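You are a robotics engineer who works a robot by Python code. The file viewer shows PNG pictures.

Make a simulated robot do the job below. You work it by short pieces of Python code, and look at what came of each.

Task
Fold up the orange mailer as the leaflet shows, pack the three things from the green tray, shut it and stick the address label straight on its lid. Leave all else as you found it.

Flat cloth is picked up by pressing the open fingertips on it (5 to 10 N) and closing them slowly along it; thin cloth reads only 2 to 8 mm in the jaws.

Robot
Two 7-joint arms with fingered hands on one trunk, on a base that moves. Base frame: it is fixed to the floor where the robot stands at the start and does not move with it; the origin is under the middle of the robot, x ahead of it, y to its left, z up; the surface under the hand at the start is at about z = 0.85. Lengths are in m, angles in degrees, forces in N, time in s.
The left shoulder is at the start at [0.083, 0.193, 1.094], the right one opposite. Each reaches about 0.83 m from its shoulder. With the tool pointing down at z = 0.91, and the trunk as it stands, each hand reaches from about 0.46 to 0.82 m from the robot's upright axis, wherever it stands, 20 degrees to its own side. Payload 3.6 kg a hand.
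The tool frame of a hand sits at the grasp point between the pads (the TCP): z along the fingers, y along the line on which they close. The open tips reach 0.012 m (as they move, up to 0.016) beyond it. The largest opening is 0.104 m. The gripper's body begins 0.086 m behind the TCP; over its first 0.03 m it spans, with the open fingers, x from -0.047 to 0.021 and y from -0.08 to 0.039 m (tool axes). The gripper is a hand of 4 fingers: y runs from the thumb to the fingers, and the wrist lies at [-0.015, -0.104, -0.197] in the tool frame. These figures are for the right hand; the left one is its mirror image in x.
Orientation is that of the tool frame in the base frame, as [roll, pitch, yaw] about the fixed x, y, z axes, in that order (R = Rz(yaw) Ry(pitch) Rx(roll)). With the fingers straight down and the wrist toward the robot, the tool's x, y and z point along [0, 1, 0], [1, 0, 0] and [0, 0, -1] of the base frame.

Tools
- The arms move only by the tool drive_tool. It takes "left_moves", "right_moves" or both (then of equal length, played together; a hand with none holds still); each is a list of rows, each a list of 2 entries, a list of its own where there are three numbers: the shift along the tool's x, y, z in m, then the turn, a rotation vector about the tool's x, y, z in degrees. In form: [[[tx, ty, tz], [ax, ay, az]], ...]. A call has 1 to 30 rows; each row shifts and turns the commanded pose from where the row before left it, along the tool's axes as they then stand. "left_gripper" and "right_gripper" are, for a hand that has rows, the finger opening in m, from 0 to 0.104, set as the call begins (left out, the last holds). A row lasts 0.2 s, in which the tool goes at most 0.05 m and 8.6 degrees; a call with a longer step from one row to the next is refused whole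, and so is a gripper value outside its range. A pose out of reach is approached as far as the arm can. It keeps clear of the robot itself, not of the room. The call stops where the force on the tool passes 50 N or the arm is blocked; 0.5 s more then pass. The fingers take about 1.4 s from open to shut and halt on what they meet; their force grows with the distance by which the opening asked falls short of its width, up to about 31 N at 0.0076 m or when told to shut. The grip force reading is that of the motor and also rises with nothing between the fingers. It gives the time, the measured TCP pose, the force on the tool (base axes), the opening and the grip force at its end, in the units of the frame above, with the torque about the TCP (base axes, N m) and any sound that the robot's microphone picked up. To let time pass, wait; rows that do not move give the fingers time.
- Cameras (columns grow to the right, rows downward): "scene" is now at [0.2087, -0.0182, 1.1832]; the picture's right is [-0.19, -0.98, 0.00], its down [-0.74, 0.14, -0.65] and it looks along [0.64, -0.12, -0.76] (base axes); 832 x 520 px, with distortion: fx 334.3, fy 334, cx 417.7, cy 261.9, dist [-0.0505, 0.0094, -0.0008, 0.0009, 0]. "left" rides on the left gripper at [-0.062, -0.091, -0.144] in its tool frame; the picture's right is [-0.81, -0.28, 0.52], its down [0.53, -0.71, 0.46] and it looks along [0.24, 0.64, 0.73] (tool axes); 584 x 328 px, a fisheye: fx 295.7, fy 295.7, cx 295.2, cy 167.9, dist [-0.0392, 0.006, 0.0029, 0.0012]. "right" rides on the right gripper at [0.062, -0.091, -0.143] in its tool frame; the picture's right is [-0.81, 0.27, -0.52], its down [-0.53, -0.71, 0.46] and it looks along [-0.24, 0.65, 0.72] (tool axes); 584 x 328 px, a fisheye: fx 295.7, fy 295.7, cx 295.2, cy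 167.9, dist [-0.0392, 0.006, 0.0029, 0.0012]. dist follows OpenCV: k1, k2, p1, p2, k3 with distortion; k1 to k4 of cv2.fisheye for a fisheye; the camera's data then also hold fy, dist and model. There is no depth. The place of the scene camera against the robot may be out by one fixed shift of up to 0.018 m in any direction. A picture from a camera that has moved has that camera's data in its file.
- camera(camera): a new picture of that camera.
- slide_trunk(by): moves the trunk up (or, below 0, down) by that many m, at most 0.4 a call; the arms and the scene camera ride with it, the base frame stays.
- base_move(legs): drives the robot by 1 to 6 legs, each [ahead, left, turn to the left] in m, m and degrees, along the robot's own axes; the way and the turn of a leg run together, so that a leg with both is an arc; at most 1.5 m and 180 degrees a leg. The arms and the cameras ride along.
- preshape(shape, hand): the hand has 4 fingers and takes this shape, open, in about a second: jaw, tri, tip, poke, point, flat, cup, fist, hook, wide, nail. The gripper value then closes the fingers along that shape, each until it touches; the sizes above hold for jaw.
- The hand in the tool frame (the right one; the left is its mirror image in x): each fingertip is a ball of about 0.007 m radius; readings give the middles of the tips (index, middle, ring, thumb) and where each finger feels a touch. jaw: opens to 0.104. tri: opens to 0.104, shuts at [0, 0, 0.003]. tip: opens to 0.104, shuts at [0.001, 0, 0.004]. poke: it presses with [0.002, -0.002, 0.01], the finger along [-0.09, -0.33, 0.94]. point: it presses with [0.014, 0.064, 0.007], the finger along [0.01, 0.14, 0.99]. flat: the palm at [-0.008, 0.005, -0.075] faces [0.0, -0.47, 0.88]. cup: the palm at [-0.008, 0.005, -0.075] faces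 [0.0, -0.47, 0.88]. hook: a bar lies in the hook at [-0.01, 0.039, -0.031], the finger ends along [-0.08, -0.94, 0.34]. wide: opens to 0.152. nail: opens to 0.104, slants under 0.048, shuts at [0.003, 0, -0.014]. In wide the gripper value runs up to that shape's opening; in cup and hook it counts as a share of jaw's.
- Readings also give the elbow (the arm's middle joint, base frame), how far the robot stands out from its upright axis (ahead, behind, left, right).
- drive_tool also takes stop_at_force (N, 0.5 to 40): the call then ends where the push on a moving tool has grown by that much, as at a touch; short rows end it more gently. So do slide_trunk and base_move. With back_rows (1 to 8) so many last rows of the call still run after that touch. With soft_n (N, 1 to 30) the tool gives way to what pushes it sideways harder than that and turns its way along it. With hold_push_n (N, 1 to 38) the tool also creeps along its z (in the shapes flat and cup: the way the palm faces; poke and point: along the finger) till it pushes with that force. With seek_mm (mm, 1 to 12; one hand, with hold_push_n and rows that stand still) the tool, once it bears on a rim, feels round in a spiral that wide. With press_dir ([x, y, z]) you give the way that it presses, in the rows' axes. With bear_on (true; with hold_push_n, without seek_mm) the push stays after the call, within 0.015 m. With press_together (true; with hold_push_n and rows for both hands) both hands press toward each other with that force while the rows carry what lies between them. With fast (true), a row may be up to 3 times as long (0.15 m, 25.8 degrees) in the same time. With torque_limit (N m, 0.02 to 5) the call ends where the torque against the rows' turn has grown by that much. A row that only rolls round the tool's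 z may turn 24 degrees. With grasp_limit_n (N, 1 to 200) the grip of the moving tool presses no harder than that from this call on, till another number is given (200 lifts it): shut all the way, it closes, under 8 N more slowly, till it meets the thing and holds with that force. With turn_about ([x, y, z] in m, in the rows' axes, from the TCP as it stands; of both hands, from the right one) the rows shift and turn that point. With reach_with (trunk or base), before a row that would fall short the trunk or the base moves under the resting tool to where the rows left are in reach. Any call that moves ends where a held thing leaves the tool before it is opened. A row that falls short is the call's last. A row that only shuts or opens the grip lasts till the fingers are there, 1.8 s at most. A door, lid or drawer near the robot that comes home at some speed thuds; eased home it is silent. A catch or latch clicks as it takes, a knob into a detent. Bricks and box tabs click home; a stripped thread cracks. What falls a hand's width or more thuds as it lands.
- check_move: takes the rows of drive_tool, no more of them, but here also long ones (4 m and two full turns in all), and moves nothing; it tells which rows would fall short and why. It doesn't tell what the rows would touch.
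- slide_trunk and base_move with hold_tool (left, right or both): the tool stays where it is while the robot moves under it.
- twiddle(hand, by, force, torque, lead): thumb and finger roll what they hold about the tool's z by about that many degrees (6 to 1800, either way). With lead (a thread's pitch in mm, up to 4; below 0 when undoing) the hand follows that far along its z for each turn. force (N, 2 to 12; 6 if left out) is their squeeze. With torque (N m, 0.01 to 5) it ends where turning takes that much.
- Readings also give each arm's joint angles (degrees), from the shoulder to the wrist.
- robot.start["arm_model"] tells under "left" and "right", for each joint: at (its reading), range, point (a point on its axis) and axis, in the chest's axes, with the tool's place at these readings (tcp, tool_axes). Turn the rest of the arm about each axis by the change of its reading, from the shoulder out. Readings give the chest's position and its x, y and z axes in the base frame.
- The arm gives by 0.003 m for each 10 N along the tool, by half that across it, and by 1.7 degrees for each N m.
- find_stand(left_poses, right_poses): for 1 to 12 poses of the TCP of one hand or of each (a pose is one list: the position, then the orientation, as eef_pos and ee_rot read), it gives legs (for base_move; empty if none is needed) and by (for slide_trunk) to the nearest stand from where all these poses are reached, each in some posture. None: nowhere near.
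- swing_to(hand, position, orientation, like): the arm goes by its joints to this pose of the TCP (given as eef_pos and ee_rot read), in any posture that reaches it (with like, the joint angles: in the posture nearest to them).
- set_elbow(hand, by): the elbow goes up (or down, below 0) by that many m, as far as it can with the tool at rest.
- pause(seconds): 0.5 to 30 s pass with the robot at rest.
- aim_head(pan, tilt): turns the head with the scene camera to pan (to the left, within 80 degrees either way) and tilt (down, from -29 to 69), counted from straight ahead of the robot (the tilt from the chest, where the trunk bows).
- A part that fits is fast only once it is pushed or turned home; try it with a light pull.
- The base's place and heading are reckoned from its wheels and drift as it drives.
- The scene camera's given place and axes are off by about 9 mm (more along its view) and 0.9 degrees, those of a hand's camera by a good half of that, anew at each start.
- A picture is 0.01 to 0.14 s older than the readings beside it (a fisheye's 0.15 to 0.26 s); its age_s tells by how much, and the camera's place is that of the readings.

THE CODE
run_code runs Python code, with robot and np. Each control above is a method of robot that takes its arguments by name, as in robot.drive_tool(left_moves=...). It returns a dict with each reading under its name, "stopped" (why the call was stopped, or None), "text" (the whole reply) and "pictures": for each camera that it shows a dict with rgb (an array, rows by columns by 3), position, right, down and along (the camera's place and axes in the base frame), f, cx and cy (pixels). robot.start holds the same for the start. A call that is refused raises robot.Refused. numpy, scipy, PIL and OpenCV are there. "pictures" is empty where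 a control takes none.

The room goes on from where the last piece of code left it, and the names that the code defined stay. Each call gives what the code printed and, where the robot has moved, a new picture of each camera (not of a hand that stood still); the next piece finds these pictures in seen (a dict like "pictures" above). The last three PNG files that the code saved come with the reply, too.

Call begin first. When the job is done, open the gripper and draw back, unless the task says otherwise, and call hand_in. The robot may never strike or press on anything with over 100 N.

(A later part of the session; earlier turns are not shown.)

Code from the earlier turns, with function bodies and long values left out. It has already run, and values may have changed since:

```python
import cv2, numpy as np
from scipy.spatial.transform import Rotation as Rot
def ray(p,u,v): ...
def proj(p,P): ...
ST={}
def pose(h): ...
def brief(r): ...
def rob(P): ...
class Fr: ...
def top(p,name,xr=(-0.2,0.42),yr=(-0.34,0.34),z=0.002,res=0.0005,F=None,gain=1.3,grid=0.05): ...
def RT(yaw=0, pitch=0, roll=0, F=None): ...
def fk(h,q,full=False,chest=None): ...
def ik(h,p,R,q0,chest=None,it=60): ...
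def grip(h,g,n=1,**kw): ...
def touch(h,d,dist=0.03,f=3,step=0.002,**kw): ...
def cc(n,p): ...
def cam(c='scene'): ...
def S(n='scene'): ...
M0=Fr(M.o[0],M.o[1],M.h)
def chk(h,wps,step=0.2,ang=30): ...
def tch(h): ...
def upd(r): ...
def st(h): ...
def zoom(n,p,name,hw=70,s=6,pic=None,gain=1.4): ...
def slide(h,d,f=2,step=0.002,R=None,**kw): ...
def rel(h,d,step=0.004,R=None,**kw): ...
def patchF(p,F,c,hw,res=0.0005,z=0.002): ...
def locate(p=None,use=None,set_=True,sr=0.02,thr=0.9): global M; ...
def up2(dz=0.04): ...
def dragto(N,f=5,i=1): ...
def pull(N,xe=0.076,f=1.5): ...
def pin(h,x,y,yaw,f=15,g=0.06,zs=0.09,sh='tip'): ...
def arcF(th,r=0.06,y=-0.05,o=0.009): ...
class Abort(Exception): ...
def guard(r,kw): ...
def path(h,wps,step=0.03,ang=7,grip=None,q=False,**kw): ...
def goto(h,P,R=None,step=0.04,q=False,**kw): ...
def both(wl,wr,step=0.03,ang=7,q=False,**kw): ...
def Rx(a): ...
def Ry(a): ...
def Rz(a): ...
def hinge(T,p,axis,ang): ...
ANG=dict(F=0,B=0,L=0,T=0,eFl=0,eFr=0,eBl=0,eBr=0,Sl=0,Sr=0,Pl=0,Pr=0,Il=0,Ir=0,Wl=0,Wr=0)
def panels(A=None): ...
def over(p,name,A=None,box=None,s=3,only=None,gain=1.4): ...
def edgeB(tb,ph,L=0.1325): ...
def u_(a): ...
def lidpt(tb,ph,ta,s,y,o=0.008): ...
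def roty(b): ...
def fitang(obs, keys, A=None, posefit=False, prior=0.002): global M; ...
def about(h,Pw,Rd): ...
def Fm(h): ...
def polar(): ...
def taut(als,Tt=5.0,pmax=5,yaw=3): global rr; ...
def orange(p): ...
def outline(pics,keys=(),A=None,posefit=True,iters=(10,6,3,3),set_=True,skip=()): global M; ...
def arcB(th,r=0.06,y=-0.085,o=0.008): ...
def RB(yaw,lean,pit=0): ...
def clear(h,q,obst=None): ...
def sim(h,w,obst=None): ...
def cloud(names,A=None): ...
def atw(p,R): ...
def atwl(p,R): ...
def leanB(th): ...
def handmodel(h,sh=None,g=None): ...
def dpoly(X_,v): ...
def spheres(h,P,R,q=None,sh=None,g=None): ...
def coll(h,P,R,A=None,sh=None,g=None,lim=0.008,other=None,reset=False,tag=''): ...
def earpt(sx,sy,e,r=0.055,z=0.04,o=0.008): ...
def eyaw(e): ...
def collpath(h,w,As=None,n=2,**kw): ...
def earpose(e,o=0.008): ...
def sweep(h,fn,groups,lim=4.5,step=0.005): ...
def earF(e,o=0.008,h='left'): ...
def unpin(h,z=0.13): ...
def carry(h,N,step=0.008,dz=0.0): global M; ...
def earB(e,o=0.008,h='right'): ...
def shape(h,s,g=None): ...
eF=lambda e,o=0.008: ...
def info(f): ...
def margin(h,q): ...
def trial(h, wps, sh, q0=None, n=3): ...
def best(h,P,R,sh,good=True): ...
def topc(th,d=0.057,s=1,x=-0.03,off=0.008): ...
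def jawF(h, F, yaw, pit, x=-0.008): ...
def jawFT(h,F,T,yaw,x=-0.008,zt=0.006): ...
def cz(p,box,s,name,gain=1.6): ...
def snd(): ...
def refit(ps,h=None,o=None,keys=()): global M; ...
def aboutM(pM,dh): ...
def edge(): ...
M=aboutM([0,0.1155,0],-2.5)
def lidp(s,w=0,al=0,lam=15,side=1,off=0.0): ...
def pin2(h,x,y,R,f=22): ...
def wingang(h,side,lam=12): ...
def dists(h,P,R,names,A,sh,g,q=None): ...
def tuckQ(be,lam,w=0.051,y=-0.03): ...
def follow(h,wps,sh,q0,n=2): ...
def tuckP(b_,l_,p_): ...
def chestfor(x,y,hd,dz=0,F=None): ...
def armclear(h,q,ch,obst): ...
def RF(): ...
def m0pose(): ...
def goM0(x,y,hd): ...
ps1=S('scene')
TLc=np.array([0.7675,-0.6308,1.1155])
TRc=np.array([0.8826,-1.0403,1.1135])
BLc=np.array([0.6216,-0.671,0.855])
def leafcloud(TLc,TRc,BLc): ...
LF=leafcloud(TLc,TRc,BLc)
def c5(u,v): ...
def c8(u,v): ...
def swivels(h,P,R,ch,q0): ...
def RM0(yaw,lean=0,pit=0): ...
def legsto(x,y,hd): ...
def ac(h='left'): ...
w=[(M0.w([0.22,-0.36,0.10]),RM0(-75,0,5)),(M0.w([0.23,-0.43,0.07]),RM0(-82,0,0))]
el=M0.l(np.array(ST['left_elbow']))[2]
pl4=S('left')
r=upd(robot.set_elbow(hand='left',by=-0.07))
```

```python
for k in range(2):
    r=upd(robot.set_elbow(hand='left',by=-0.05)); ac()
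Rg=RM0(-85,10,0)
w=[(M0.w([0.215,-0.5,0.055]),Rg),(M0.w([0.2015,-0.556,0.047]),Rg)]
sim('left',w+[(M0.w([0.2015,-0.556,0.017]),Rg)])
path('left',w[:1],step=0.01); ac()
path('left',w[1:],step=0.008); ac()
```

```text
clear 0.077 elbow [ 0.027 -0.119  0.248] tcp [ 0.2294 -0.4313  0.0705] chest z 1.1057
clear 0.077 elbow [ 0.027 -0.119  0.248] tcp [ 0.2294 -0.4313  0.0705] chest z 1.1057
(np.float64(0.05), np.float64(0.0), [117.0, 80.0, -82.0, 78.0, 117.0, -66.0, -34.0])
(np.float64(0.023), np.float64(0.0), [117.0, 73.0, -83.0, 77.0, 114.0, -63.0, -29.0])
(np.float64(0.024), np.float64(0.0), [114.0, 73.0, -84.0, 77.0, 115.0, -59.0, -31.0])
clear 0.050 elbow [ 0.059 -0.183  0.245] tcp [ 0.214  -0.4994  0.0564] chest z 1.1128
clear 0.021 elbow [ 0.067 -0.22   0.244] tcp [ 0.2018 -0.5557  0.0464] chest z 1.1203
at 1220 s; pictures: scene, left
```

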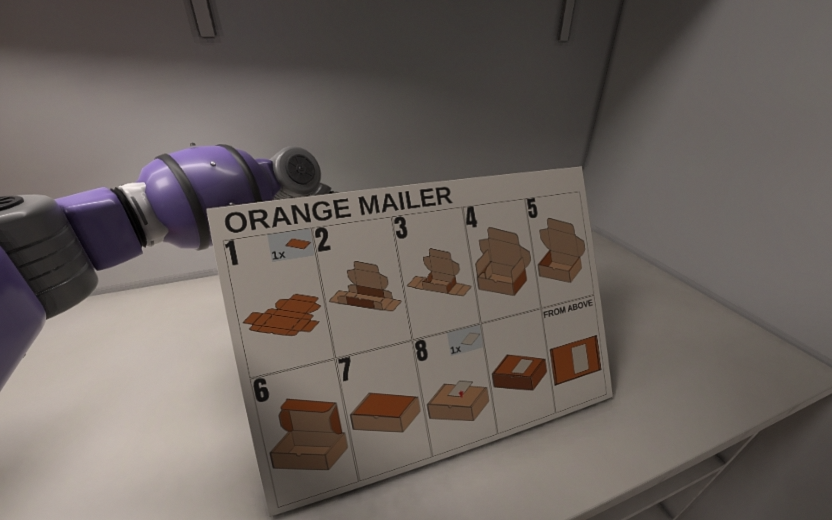

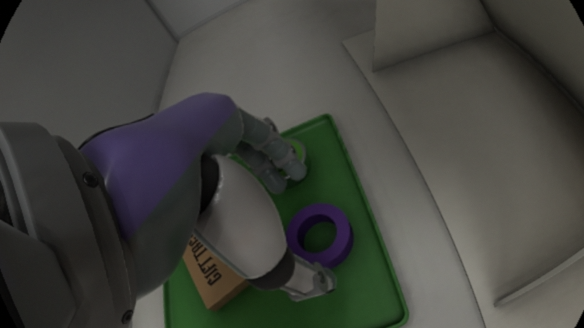

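```python
def tipsF(h,F):
    p_,R_=pose(h); return np.round([F.l(p_+R_.apply(t)) for t in ST[h+'_fingertips']],4).tolist()
def stF(h,F=None):
    F=F or M0
    p_,R_=pose(h); tt=ST.get(h+'_touch')
    print(h,'tips',tipsF(h,F),'touch',[None if t is None else np.round(F.l(p_+R_.apply(t)),4).tolist() for t in tt] if tt else None,'F',np.round(F.R.inv().apply(ST.get(h+'_mean force',ST[h+'_wrist_force'])),1),'w',ST[h+'_gripper_width'],'g',ST[h+'_grip_force'],ST['stopped'],snd())
top(S('left'),'a.png',xr=(0.15,0.33),yr=(-0.70,-0.46),z=0.02,res=0.00025,F=M0,grid=0.02)
grip('left',0.06,2)
path('left',[(M0.w([0.2018,-0.556,0.03]),Rg)],step=0.005)
touch('left',(0,0,-1),0.012,3,0.002); stF('left')
grip('left',0.0,5,grasp_limit_n=10); stF('left')
```

```text
left tips [[0.1971, -0.5942, 0.0157], [0.2143, -0.5918, 0.0128], [0.2354, -0.5475, 0.0686], [0.1987, -0.5192, 0.0158]] touch [None, [0.2166, -0.5914, 0.0042], None, None] F [ 0.6 -0.4  1.4] w 0.0609 g 0.1 None []
left tips [[0.1952, -0.5823, 0.0159], [0.2134, -0.5815, 0.0133], [0.2379, -0.5482, 0.0777], [0.1993, -0.5289, 0.0154]] touch [[0.1965, -0.5786, 0.0153], [0.2106, -0.5789, 0.0103], None, [0.2002, -0.5342, 0.0159]] F [ 0.3 -0.6  2.4] w 0.0381 g 10.1 None []
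at 1226 s; pictures: scene, left, a.png
```

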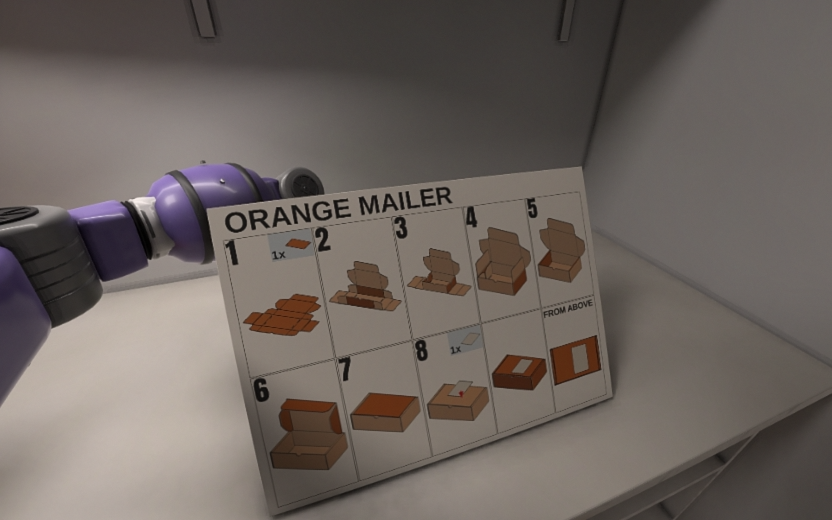

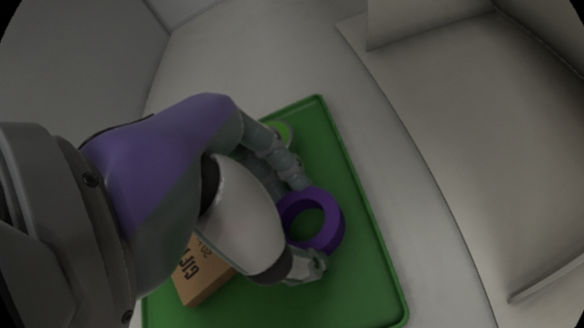

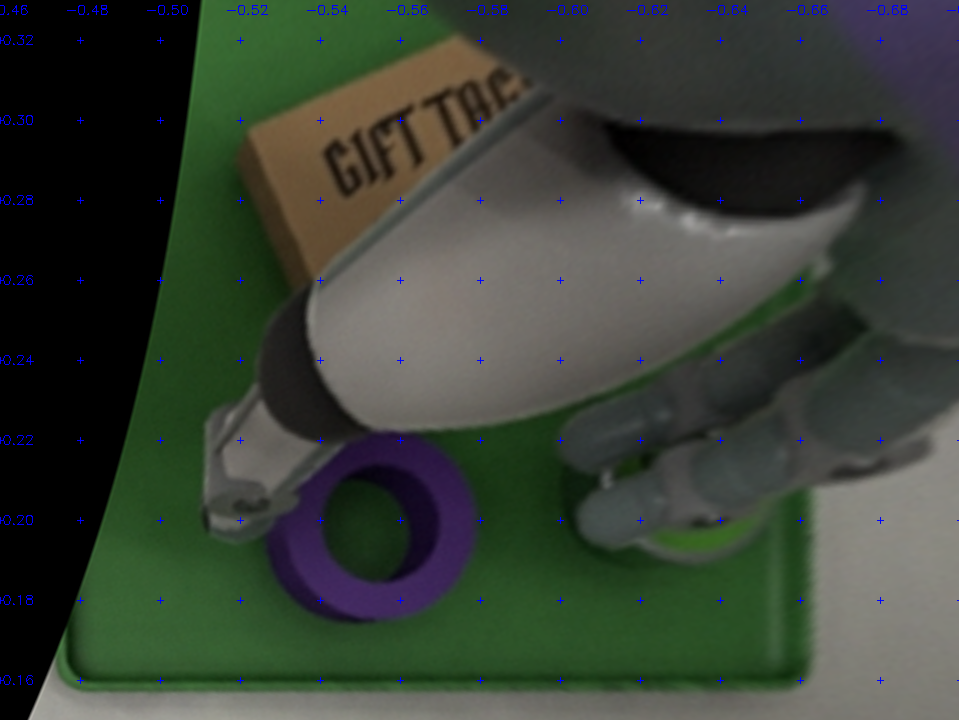

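```python
path('left',[(M0.w([0.2018,-0.556,0.05]),Rg)],step=0.006); stF('left')
path('left',[(M0.w([0.22,-0.48,0.07]),Rg),(M0.w([0.21,-0.36,0.10]),RM0(-75,10,0))],step=0.015); ac()
r=upd(robot.aim_head(pan=78,tilt=40)); print(ST['stopped'],ST['head pan, tilt'])
p=cam('scene'); over(p,'o.png')
print(M0.l(M.o),M.h-M0.h)
```

```text
left tips [[0.1949, -0.5807, 0.0459], [0.2123, -0.5787, 0.0428], [0.2384, -0.5482, 0.1102], [0.1978, -0.5247, 0.046]] touch [[0.1954, -0.5758, 0.0461], [0.2086, -0.5755, 0.0437], None, [0.1983, -0.5309, 0.0469]] F [-0.3  0.4  0.4] w 0.0381 g 7.0 None []
clear 0.096 elbow [ 0.002 -0.084  0.273] tcp [ 0.2102 -0.3611  0.1013] chest z 1.1234
None [77.9, 40.0]
box (67, 69, 312, 375) scale 3
[-0.0463  0.1016  0.    ] -11.381522873798158
at 1233 s; pictures: scene, left, o.png
```

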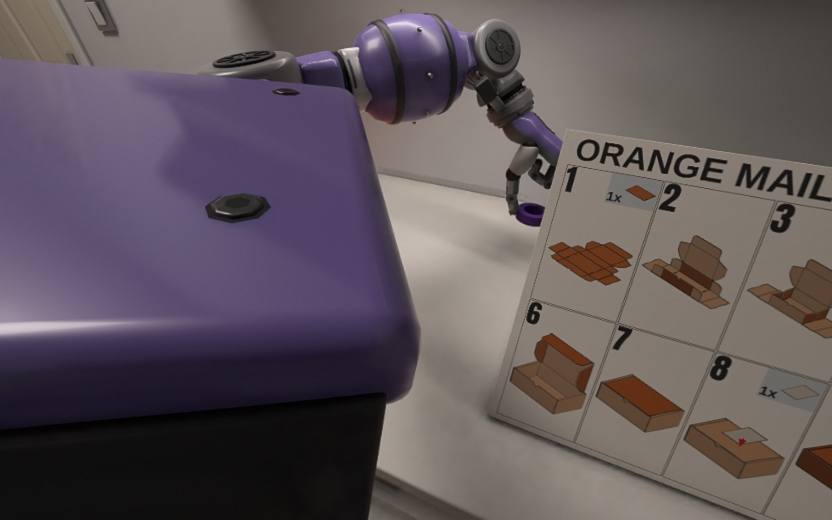

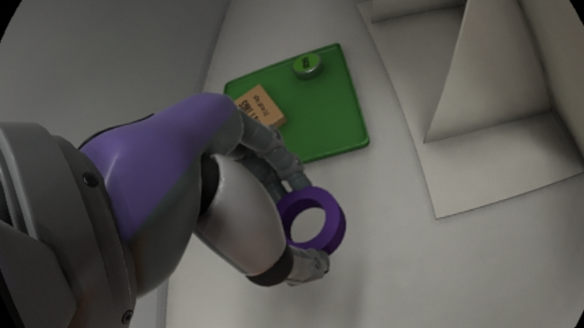

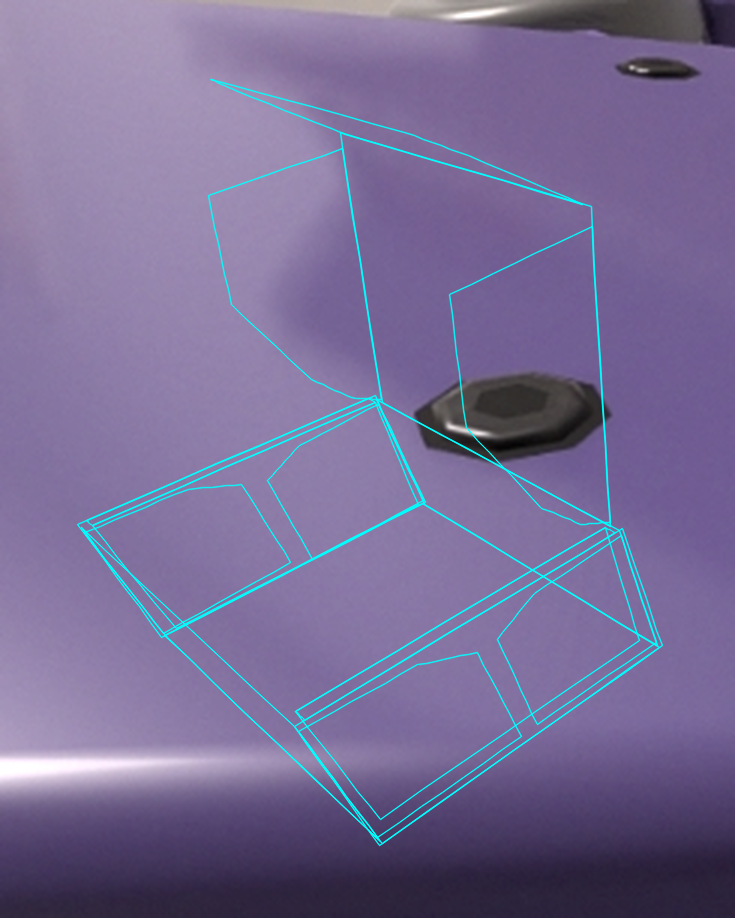

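```python
r=upd(robot.aim_head(pan=10,tilt=25))
BX=cloud(['L','T','Wr','Wl','Sr','F'])+M0.v([0.02,0.02,0])
def acb(w,h='left'):
    q=np.array(ST[h+'_joint angles']); p0,R0=pose(h)
    for P,R in w:
        m1=m2=9
        for t in (0.25,0.5,0.75,1):
            q,e=ik(h,p0+(P-p0)*t,Rot.from_rotvec((R*R0.inv()).as_rotvec()*t)*R0,q)
            m1=min(m1,armclear(h,q,None,LF)[0]); c,el=armclear(h,q,None,BX); m2=min(m2,c)
        print('leaf %.3f box %.3f err %.3f'%(m1,m2,e),np.round(M0.l(el),2)); p0,R0=P,R
WOUT=[(M0.w([0.17,-0.31,0.15]),RM0(-60,10,0))]
acb(WOUT)
```

```text
leaf 0.092 box 0.030 err 0.000 [-0.05 -0.03  0.29]
at 1234 s; pictures: scene
```

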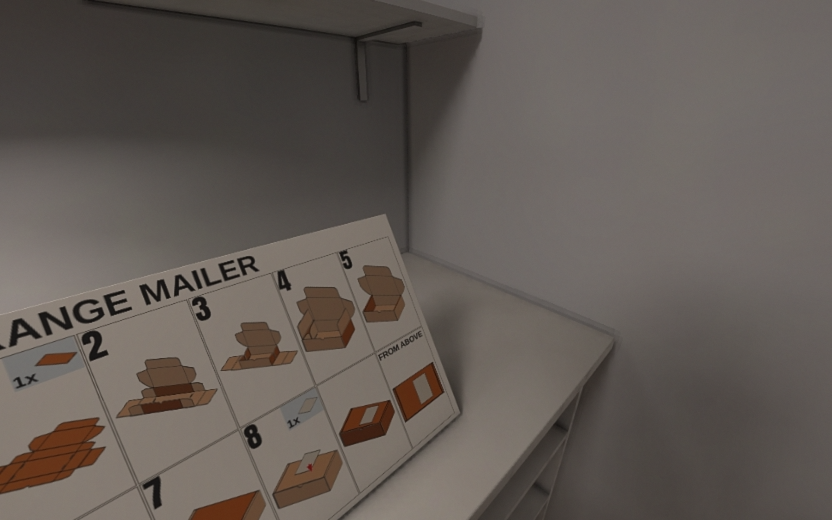

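```python
WOUT=[(M0.w([0.17,-0.31,0.15]),RM0(-60,10,0)),(M0.w([0.12,-0.25,0.18]),RM0(-50,10,0))]
acb(WOUT); path('left',WOUT,step=0.02); ac(); stF('left')
def basemv(legs,**kw):
    r=upd(robot.base_move(legs=legs,**kw)); print('base',m0pose(),ST['stopped'],snd())
    if ST['stopped']: raise Abort(ST['stopped'])
basemv(legsto(-0.78,-0.31,-55))
basemv(legsto(-0.78,-0.15,-55)[:1]+[[0,0,44]])
r=upd(robot.aim_head(pan=15,tilt=18))
for h in ('left','right'): print(h,M0.l(pose(h)[0]),M0.l(np.array(ST[h+'_elbow'])))
p=cam('scene'); over(p,'o.png')
```

```text
leaf 0.092 box 0.030 err 0.000 [-0.05 -0.03  0.29]
leaf 0.111 box 0.039 err 0.000 [-0.12  0.    0.29]
clear 0.119 elbow [-0.118  0.003  0.285] tcp [ 0.1191 -0.2517  0.1785] chest z 1.1237
left tips [[0.1274, -0.276, 0.1733], [0.1405, -0.2655, 0.1715], [0.1481, -0.2326, 0.2408], [0.1004, -0.2296, 0.1783]] touch [[0.1256, -0.271, 0.1741], [0.1356, -0.2643, 0.1711], None, [0.1035, -0.2355, 0.1782]] F [-0.7 -0.1  0.8] w 0.0382 g 6.8 None []
base [ -0.782  -0.307 -55.2  ] None []
base [ -0.783  -0.143 -11.5  ] None []
left [-0.4299  0.301   0.1786] [-0.777   0.3241  0.2838]
right [-0.492  -0.5438 -0.0114] [-0.7961 -0.6402  0.3634]
box (175, 220, 396, 464) scale 4
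at 1245 s; pictures: scene, right, left, o.png
```

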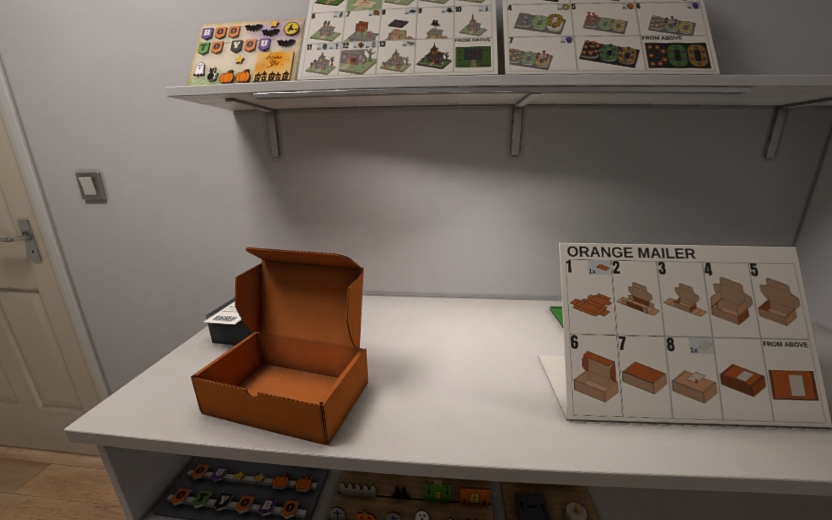

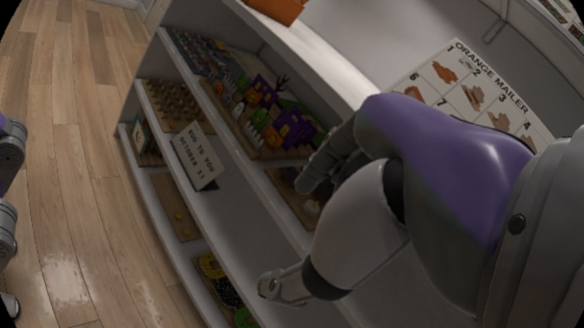

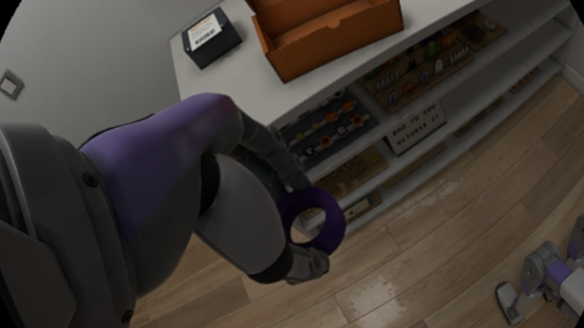

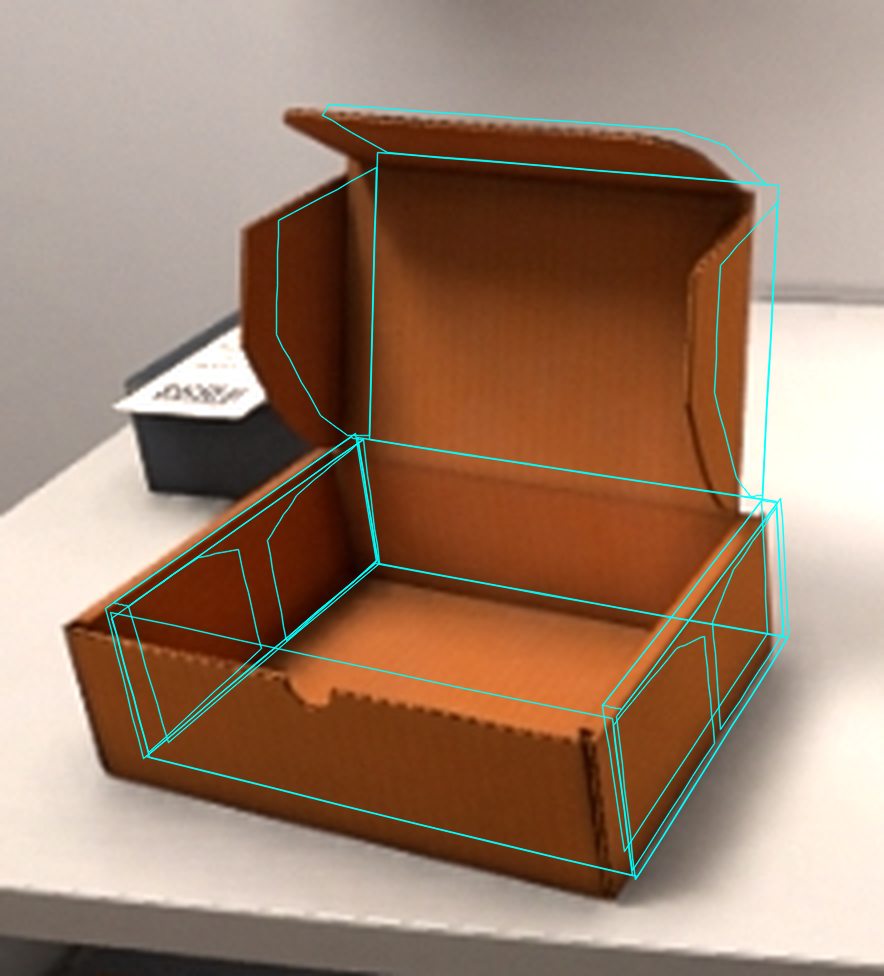

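```python
F_=RF()
path('left',[(F_.w([0.33,0.30,0.2]),RT(-45,0,F=F_))],step=0.03)
basemv(legsto(-0.60,0.0,-11))
r=upd(robot.aim_head(pan=8,tilt=28))
p=cam('scene'); refit([p],o=M.w([-0.02,0.008,0])); refit([p],keys=('L','T','Wl','Wr')); over(p,'o.png')
for h in ('left','right'): print(h,M0.l(pose(h)[0]),M0.l(np.array(ST[h+'_elbow'])))
for x_,y_,yaw,lean in [(0.03,-0.055,-70,-3),(0.03,-0.05,-55,-3),(0.025,-0.05,-70,3)]:
    coll('left',M.w([x_,y_,0.017]),RB(yaw,lean,0),sh='tri',g=0.056,lim=0.015,reset=True,tag=str((x_,y_,yaw,lean)))
```

```text
base [ -0.596   0.003 -10.9  ] None []
{} pose [8.8 1.7 0.4] n [311] med 0.32
{} pose [-0.  -0.1  0. ] n [315] med 0.35
{} pose [ 0.   0.1 -0. ] n [312] med 0.34
[ 0.5068 -0.1962  0.85  ] 5.56
{} pose [ 0.  0. -0.] n [312] med 0.34
{'L': -12.1, 'T': 65.8, 'Wl': 89.0, 'Wr': 80.7} pose [ 0.2 -0.8 -0.2] n [325] med 0.53
{'L': -12.6, 'T': 66.4, 'Wl': 89.1, 'Wr': 79.7} pose [-0.   0.4  0.1] n [337] med 0.34
[ 0.507  -0.1965  0.85  ] 5.45
box (140, 191, 430, 517) scale 3
left [-0.2192  0.2365  0.1998] [-0.4769  0.49    0.2771]
right [-0.3009 -0.3928 -0.0113] [-0.6    -0.4946  0.3618]
(0.03, -0.055, -70, -3) ikerr 0.000 lim j4 46 | base:index2 5,thumb2 4,middle 6 ; B:middle 12,ring 2 ; L:ring 2,palm 5 ; eBr:index 9,index2 12,middle 9 ; Sr:index 11,index2 14,middle 11 ; Pr:index 7,middle 10 ; Ir:index 3,index2 6,middle 3 ; table:index2 7,thumb2 6,middle 8
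(0.03, -0.05, -55, -3) ikerr 0.000 lim j4 39 | base:index2 6,thumb2 4,middle 6 ; B:middle 2,ring -2 ; L:middle 7,ring -2,palm 4 ; Pr:index 15 ; Ir:index 12,index2 14 ; table:index2 8,thumb2 6,middle 8
(0.025, -0.05, -70, 3) ikerr 0.000 lim j4 50 | base:index2 5,thumb2 6,middle 3 ; B:middle 13,ring 1,palm 13 ; L:middle 15,ring 0,palm -0 ; T:wrist 10 ; Wl:wrist 11 ; eBr:index 14,middle 14 ; Pr:index 12 ; Ir:index 8,index2 11,middle 8 ; table:index2 7,thumb2 8,middle 5
at 1250 s; pictures: scene, right, left, o.png
```

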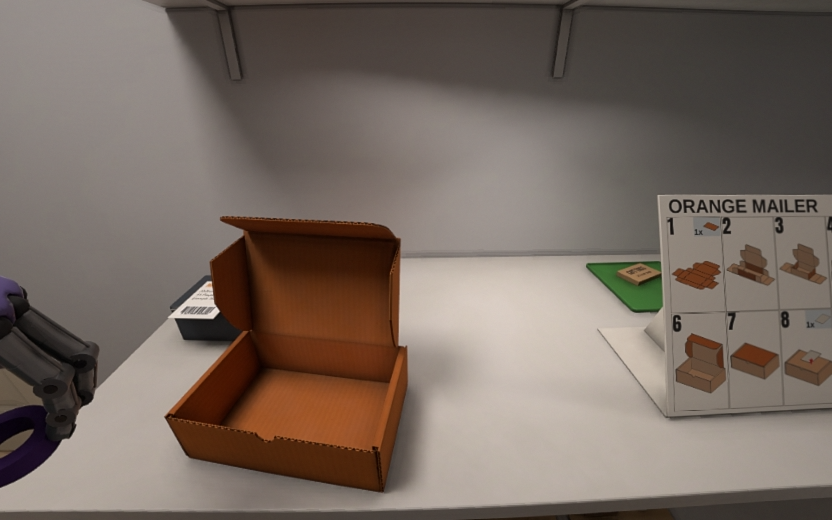

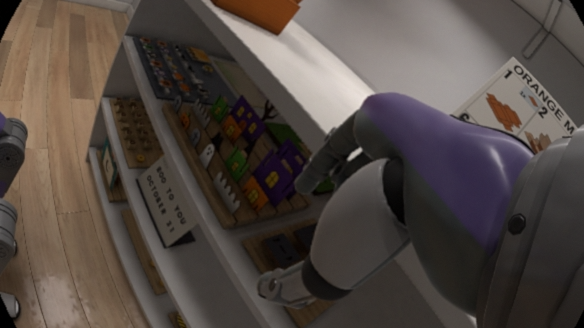

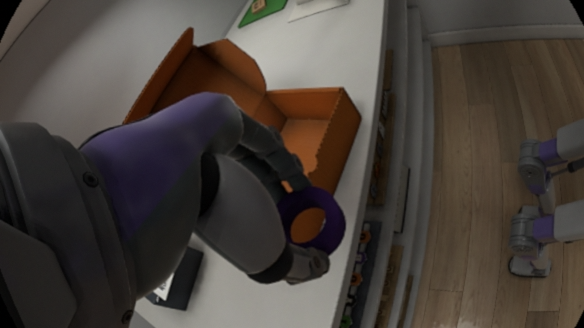

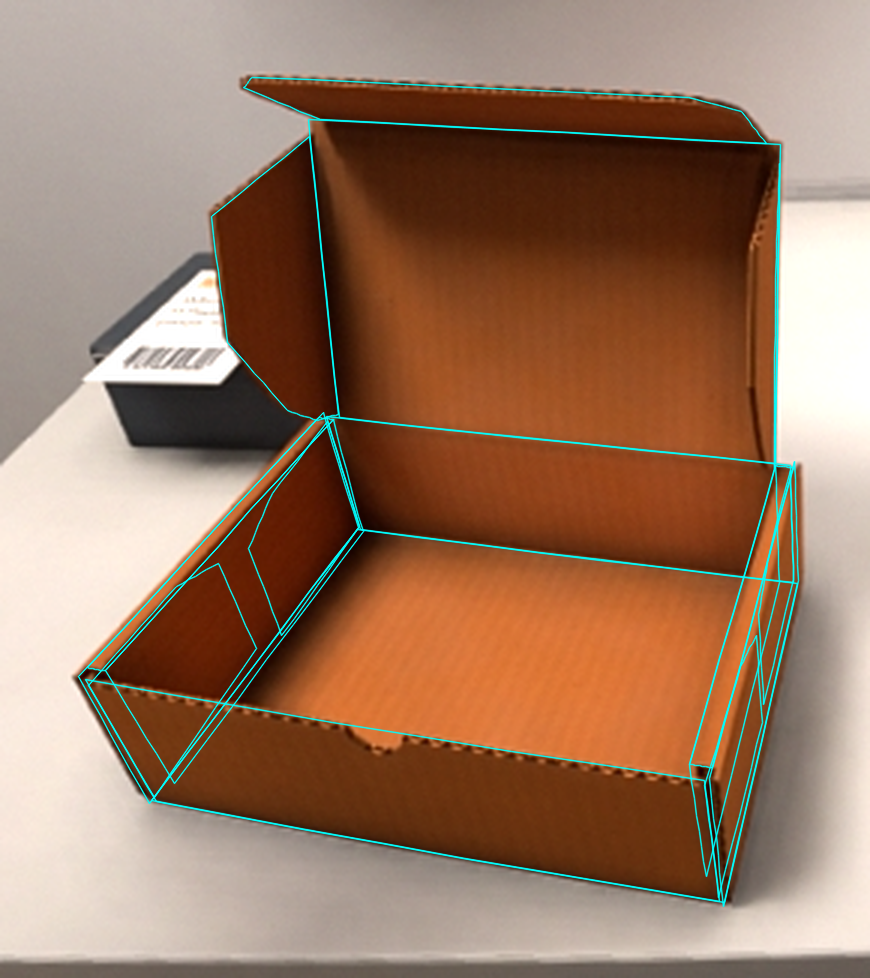

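```python
ANG['Wr']=87
def putin(x,y,R,g,z0=0.034,sh=None):
    w=[(M.w([x-0.06,y+0.04,0.15]),R),(M.w([x-0.025,y+0.01,0.11]),R),(M.w([x-0.008,y,0.06]),R),(M.w([x,y,z0]),R)]
    collpath('left',w,lim=0.006,g=g)
    return w
Rq=RB(-72,2,0)
w=putin(0.018,-0.048,Rq,0.04); chk('left',w)
path('left',w,step=0.02); st('left')
touch('left',(0,0,-1),0.02,2,0.0015); st('left')
grip('left',0.056,3); st('left')
path('left',[(M.w([0.012,-0.046,0.05]),Rq),(M.w([-0.01,-0.04,0.11]),Rq),(M.w([-0.07,0.02,0.17]),Rq),(M.w([-0.16,0.12,0.2]),RT(-45))],step=0.02)
```

```text
0:0.5 ikerr 0.000 lim j4 21 | 
0:1.0 ikerr 0.000 lim j4 37 | 
1:0.5 ikerr 0.000 lim j4 39 | 
1:1.0 ikerr 0.000 lim j4 42 | 
2:0.5 ikerr 0.000 lim j4 44 | 
2:1.0 ikerr 0.000 lim j4 46 | T:wrist 4
3:0.5 ikerr 0.000 lim j4 47 | T:wrist 3
3:1.0 ikerr 0.000 lim j4 48 | T:wrist 5
every row is in reach
left fingertips at the last pose, as now bent (base frame): [[0.531, -0.269, 0.879], [0.548, -0.262, 0.879], [0.553, -0.228, 0.948], [0.518, -0.216, 0.88]]
left tips [[0.0181, -0.0746, 0.0298], [0.01, -0.0214, 0.0304]] touch [[0.0174, -0.0705, 0.0298], [0.0298, -0.0673, 0.0291], None, [0.0111, -0.0259, 0.0309]] F [-1.1 -0.1  0.7] w 0.0377 g 6.7 |  []
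left tips [[0.0183, -0.073, 0.0128], [0.0101, -0.0198, 0.0134]] touch [[0.0175, -0.0693, 0.0127], [0.0305, -0.0659, 0.0117], None, [0.0105, -0.0243, 0.0129]] F [0.2 0.9 0. ] w 0.0372 g 7.7 | stopped in row 14 (left hand): the force on the tool changed []
left tips [[0.0211, -0.0824, 0.0121], [0.0072, -0.0111, 0.0131]] touch [None, None, None, None] F [0.1 0.2 0. ] w 0.0568 g 0.0 |  []
at 1264 s; pictures: scene, left
```

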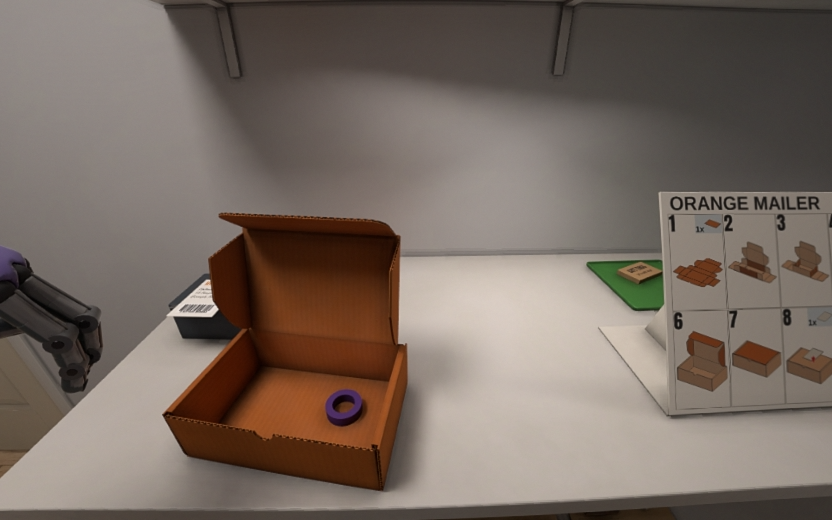

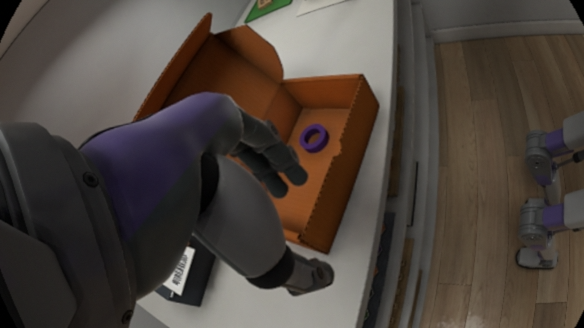

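```python
from scipy.optimize import least_squares
M0ref=Fr(M0.o[0],M0.o[1],M0.h)
LFloc=np.array([M0.l(x) for x in LF])
nL=np.cross(TRc-TLc,BLc-TLc); nL/=np.linalg.norm(nL)
sift=cv2.SIFT_create(contrastThreshold=0.02)
def feats(p):
    g=cv2.cvtColor(p['rgb'],cv2.COLOR_RGB2GRAY); g=cv2.resize(g,None,fx=2,fy=2,interpolation=cv2.INTER_CUBIC)
    k,d=sift.detectAndCompute(g,None); return np.array([x.pt for x in k])/2-0.25,d
kp,de=feats(ps1); X3=[];keep=[]
for i,(u,v) in enumerate(kp):
    o,d=ray(ps1,u,v); X_=o+d*((TLc-o)@nL)/(d@nL); l=M0.l(X_)
    if -0.79<l[1]<-0.385 and 0.015<l[2]<0.258: X3.append(l); keep.append(i)
REFL=(np.array(X3),de[keep]); print(len(keep))
def reg(p=None,set_=True):
    global M0,LF
    p=p or cam('scene'); k,d=feats(p)
    m=cv2.BFMatcher().knnMatch(REFL[1],d,k=2); m=[a for a,b in m if a.distance<0.8*b.distance]
    X_=REFL[0][[a.queryIdx for a in m]]; U=k[[a.trainIdx for a in m]]
    def res(t):
        F=Fr(M0.o[0]+t[0],M0.o[1]+t[1],M0.h+t[2]); return (np.array([proj(p,F.w(x)).ravel()[:2] for x in X_])-U).ravel()
    t=np.zeros(3)
    for sc in (10,3,1): t=least_squares(res,t,loss='cauchy',f_scale=sc,x_scale=[0.01,0.01,1]).x
    e=np.linalg.norm(res(t).reshape(-1,2),axis=1); F=Fr(M0.o[0]+t[0],M0.o[1]+t[1],M0.h+t[2])
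    print('matches',len(m),'inl',(e<1.5).sum(),'med',np.round(np.median(e),2),'shift at TL',np.round(M0.l(F.w([0.072,-0.378,0]))[:2]-[0.072,-0.378],4),'dh',round(t[2],2))
    if set_ and (e<1.5).sum()>=15: M0=F; LF=np.array([M0.w(x) for x in LFloc])
reg(S('scene'),False)
F_=RF()
path('left',[(F_.w([0.27,0.49,0.18]),RT(2,0,F=F_))],step=0.03)
basemv(legsto(-0.78,-0.15,-11)[:1]+[[0,0,-44]])
basemv(legsto(-0.70,-0.31,-55))
r=upd(robot.aim_head(pan=35,tilt=22))
reg()
for h in ('left','right'): print(h,M0.l(pose(h)[0]),M0.l(np.array(ST[h+'_elbow'])))
print(m0pose())
```

```text
1074
matches 304 inl 209 med 0.7 shift at TL [-0.0042  0.0034] dh -0.21
base [ -0.785  -0.152 -55.7  ] None []
base [ -0.7    -0.311 -54.5  ] None []
matches 356 inl 263 med 0.55 shift at TL [-0.002   0.0126] dh 1.23
left [-0.1386 -0.2565  0.1797] [-0.3822  0.0302  0.2857]
right [-0.7653 -0.7961 -0.0111] [-1.0507 -0.6575  0.3627]
[ -0.697  -0.308 -55.728]
at 1273 s; pictures: scene, right, left
```

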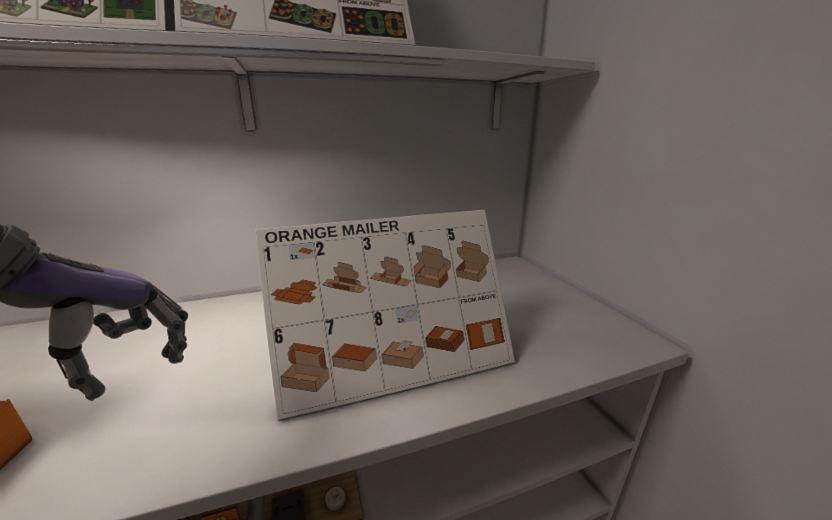

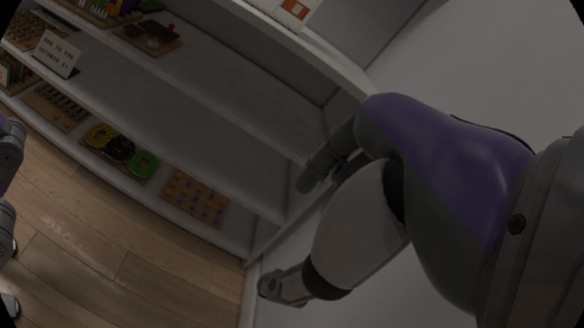

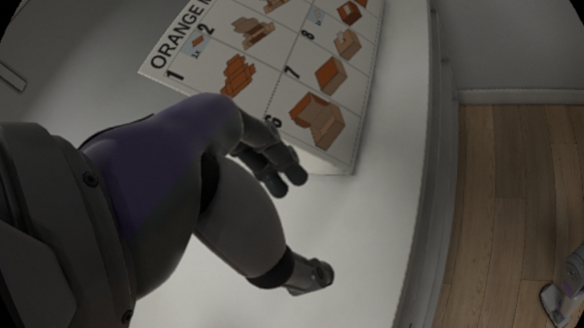

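```python
BOXM0=(-0.051,0.110,-10.9)
def setBX():
    global M,BX
    t=M0.w([BOXM0[0],BOXM0[1],0]); M=Fr(t[0],t[1],M0.h+BOXM0[2]); BX=cloud(['L','T','Wr','Wl','Sr','F'])
setBX()
q=np.array(ST['left_joint angles'])
for bx,hp,yaw in [(-0.70,(-0.05,-0.25,0.16),-50),(-0.62,(0.08,-0.25,0.14),-55),(-0.58,(0.15,-0.27,0.12),-60),(-0.54,(0.19,-0.33,0.1),-65),(-0.5,(0.22,-0.40,0.08),-72),(-0.47,(0.23,-0.43,0.07),-78),(-0.44,(0.23,-0.46,0.07),-82),(-0.44,(0.214,-0.56,0.05),-85),(-0.44,(0.214,-0.636,0.05),-85),(-0.44,(0.214,-0.636,0.018),-85)]:
    ch=chestfor(bx,-0.33,-55); q,e=ik('left',M0.w(hp),RM0(yaw,10 if hp[1]<-0.5 else 0),q,ch,150)
    c1,el=armclear('left',q,ch,LF); c2,_=armclear('left',q,ch,BX); print(bx,hp,'leaf %.3f box %.3f e %.3f'%(c1,c2,e),np.round(M0.l(el),3),np.round(q))
```

```text
-0.7 (-0.05, -0.25, 0.16) leaf 0.127 box 0.148 e 0.000 [-0.342 -0.01   0.284] [119. 121. -73. 104. 102. -68. -12.]
-0.62 (0.08, -0.25, 0.14) leaf 0.104 box 0.063 e 0.000 [-0.224 -0.034  0.279] [120. 113. -77.  89. 106. -68. -25.]
-0.58 (0.15, -0.27, 0.12) leaf 0.121 box 0.046 e 0.000 [-0.153 -0.061  0.276] [120. 105. -80.  79. 109. -67. -34.]
-0.54 (0.19, -0.33, 0.1) leaf 0.084 box 0.062 e 0.000 [-0.091 -0.086  0.274] [120.  99. -83.  80. 109. -63. -33.]
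-0.5 (0.22, -0.4, 0.08) leaf 0.062 box 0.063 e 0.000 [-0.027 -0.119  0.271] [118.  92. -86.  80. 109. -59. -34.]
-0.47 (0.23, -0.43, 0.07) leaf 0.068 box 0.069 e 0.000 [ 0.009 -0.13   0.269] [118.  90. -87.  83. 111. -58. -36.]
-0.44 (0.23, -0.46, 0.07) leaf 0.062 box 0.070 e 0.000 [ 0.042 -0.135  0.269] [118.  89. -87.  89. 109. -57. -33.]
-0.44 (0.214, -0.56, 0.05) leaf 0.025 box 0.161 e 0.000 [ 0.074 -0.229  0.258] [116.  70. -87.  73. 116. -60. -32.]
-0.44 (0.214, -0.636, 0.05) leaf -0.001 box 0.222 e 0.000 [ 0.078 -0.301  0.255] [117.  57. -87.  60. 115. -60. -31.]
-0.44 (0.214, -0.636, 0.018) leaf 0.003 box 0.223 e 0.000 [ 0.077 -0.304  0.242] [113.  56. -87.  59. 116. -57. -34.]
at 1273 s; pictures: none, as the robot has not moved
```

```python
STG=[(-0.70,(-0.03,-0.24,0.15),-55),(-0.58,(0.15,-0.28,0.12),-62),(-0.5,(0.21,-0.385,0.08),-72),(-0.435,(0.235,-0.47,0.065),-82)]
def enter(lean=0,STG=STG,hd=-55):
    for i,(bx,hp,yaw) in enumerate(STG):
        if i:
            if i==len(STG)-1:
                path('left',[(M0.w([0.2,-0.44,0.07]),RM0(-78,lean,0))],step=0.02)
            basemv(legsto(bx,-0.335,hd))
        w=[(M0.w(hp),RM0(yaw,lean,0))]; acb(w); path('left',w,step=0.02); ac()
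shape('left','tri',0.056)
enter()
r=upd(robot.aim_head(pan=35,tilt=32)); p=cam('scene'); reg(p); setBX(); ac(); print(m0pose())
pl=cam('left'); top(pl,'a.png',xr=(0.15,0.33),yr=(-0.70,-0.46),z=0.02,res=0.00025,F=M0,grid=0.02)
pp,Rt,pts,axs=fk('left',np.array(ST['left_joint angles']),True)
for t in (0,0.2,0.35,0.5,0.65,0.8,1):
    X_=pts[3]+(pts[5]-pts[3])*t; print(t,np.round(proj(p,X_).ravel(),0),round(float((X_-p['position'])@np.array(p['along'])),3))
```

```text
leaf 0.124 box 0.120 err 0.000 [-0.32 -0.    0.28]
clear 0.124 elbow [-0.318 -0.001  0.281] tcp [-0.0288 -0.2398  0.1504] chest z 1.1279
base [ -0.576  -0.331 -54.528] None []
leaf 0.101 box 0.048 err 0.000 [-0.15 -0.07  0.28]
clear 0.114 elbow [-0.147 -0.067  0.277] tcp [ 0.1513 -0.28    0.1202] chest z 1.1286
base [ -0.498  -0.337 -55.028] None []
leaf 0.065 box 0.044 err 0.000 [-0.04 -0.11  0.27]
clear 0.065 elbow [-0.038 -0.109  0.272] tcp [ 0.2103 -0.3852  0.0786] chest z 1.1283
base [ -0.437  -0.333 -55.228] None []
leaf 0.058 box 0.072 err 0.000 [ 0.05 -0.14  0.27]
clear 0.057 elbow [ 0.046 -0.143  0.267] tcp [ 0.2316 -0.4694  0.066 ] chest z 1.1293
matches 304 inl 213 med 0.76 shift at TL [0.0046 0.0017] dh -0.14
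clear 0.052 elbow [ 0.041 -0.145  0.267] tcp [ 0.2274 -0.4702  0.0658] chest z 1.1294
[ -0.441  -0.336 -55.083]
0 [-192.  282.] 0.208
0.2 [-47. 247.] 0.251
0.35 [ 26. 228.] 0.283
0.5 [ 83. 211.] 0.316
0.65 [131. 198.] 0.348
0.8 [172. 187.] 0.38
1 [217. 174.] 0.423
at 1287 s; pictures: scene, right, left, a.png
```

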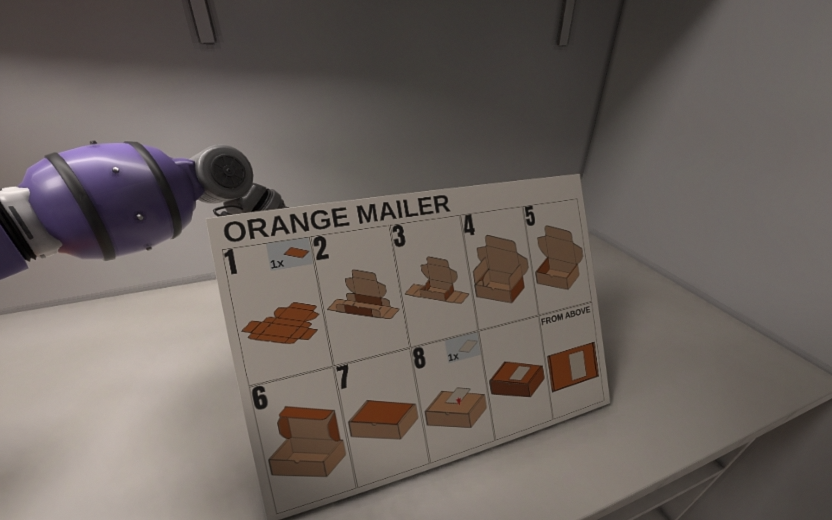

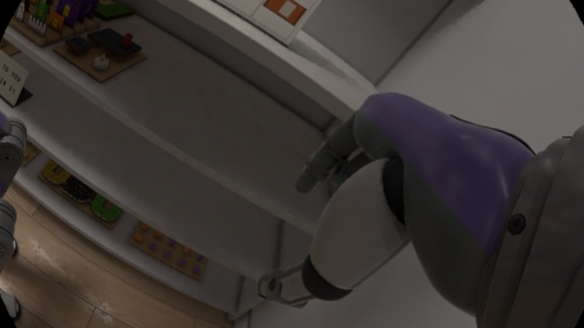

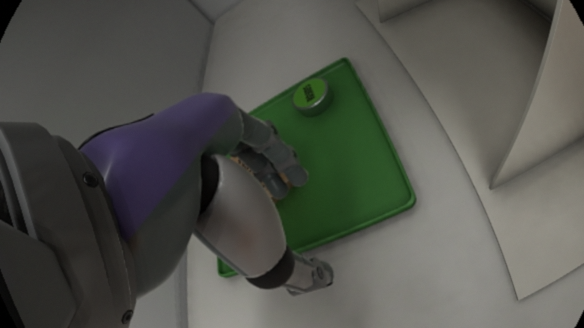

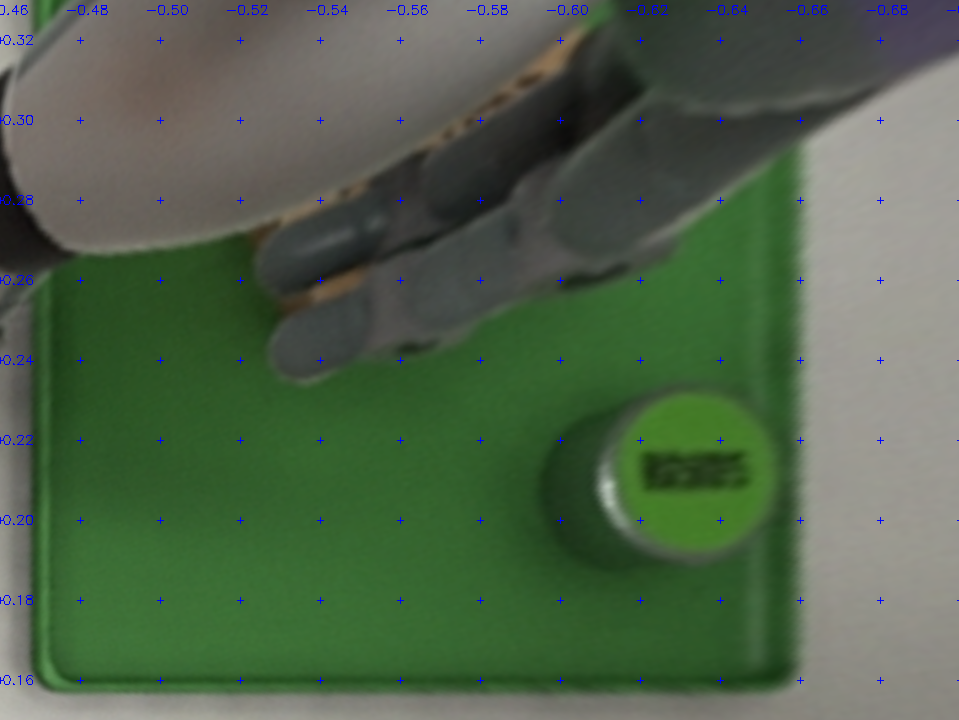

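```python
def armclear(h,q,ch,obst,det=False):
    pp,Rt,pts,axs=fk(h,q,True,ch); el,wr_=pts[3],pts[5]; sh_=pts[1]
    S_=[(el+(wr_-el)*t,r) for t,r in ((0,0.055),(0.2,0.048),(0.35,0.048),(0.43,0.057),(0.5,0.062),(0.58,0.064),(0.65,0.063),(0.73,0.058),(0.8,0.05),(1,0.048))]+[(sh_+(el-sh_)*t,0.06) for t in (0.5,0.75)]
    sg=1 if h=='right' else -1
    for o_,r in (((-0.013*sg,-0.05,-0.13),0.045),((-0.013*sg,0,-0.09),0.035),((0.062*sg,-0.091,-0.143),0.022)): S_.append((pp+Rt@np.array(o_),r))
    d=[np.linalg.norm(obst-c,axis=1).min()-r for c,r in S_]
    if det: print(np.round(d,3))
    return min(d), el
q=np.array(ST['left_joint angles'])
for yaw,lean,pit in [(-85,10,0),(-85,14,5),(-90,12,5),(-80,16,5),(-85,18,5)]:
    qq,e=ik('left',M0.w([0.2125,-0.6335,0.025]),RM0(yaw,lean,pit),q,None,150); print(yaw,lean,pit,round(e,4),np.round(qq)); armclear('left',qq,None,LF,True)
```

```text
-85 10 0 0.0002 [111.  58. -81.  62. 112. -60. -32.]
[0.025 0.012 0.027 0.031 0.039 0.051 0.064 0.083 0.103 0.141 0.089 0.036
 0.163 0.192 0.108]
-85 14 5 0.0001 [109.  59. -81.  60. 120. -57. -36.]
[0.033 0.021 0.034 0.039 0.046 0.059 0.073 0.093 0.114 0.154 0.091 0.04
 0.173 0.197 0.117]
-90 12 5 0.0002 [109.  59. -81.  58. 122. -59. -43.]
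[0.029 0.02  0.035 0.04  0.048 0.061 0.075 0.096 0.117 0.158 0.089 0.037
 0.173 0.195 0.122]
-80 16 5 0.0001 [109.  60. -81.  62. 118. -56. -29.]
[0.036 0.022 0.032 0.037 0.044 0.056 0.07  0.09  0.111 0.15  0.092 0.042
 0.172 0.199 0.113]
-85 18 5 0.0 [109.  57. -81.  54. 124. -61. -38.]
[0.021 0.018 0.038 0.044 0.053 0.067 0.081 0.102 0.125 0.167 0.087 0.032
 0.181 0.204 0.125]
at 1287 s; pictures: none, as the robot has not moved
```

```python
Rg=RM0(-85,13,3)
c_=np.array([0.2125,-0.6335,0.0])
def tcpfor(c,R,z): return M0.w([c[0],c[1],z])-R.apply([0,0.0,0.004])
for yy,zz in [(-0.55,0.05),(-0.60,0.046),(-0.6335,0.043)]:
    path('left',[(tcpfor((0.215,yy),Rg,zz),Rg)],step=0.008,ang=3); ac()
pl=cam('left'); top(pl,'a.png',xr=(0.15,0.33),yr=(-0.70,-0.46),z=0.02,res=0.00025,F=M0,grid=0.02); stF('left')
```

```text
clear 0.048 elbow [ 0.069 -0.224  0.249] tcp [ 0.219  -0.5516  0.0531] chest z 1.1294
clear 0.033 elbow [ 0.075 -0.268  0.247] tcp [ 0.2147 -0.6018  0.0491] chest z 1.1372
clear 0.016 elbow [ 0.076 -0.295  0.238] tcp [ 0.2161 -0.6313  0.048 ] chest z 1.1295
left tips [[0.21, -0.6672, 0.0473], [0.2271, -0.6645, 0.043], [0.2519, -0.62, 0.0963], [0.2113, -0.5961, 0.043]] touch None F [ 0.8 -0.2 -0.7] w 0.0568 g 0.0 None []
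at 1293 s; pictures: scene, left, a.png
```

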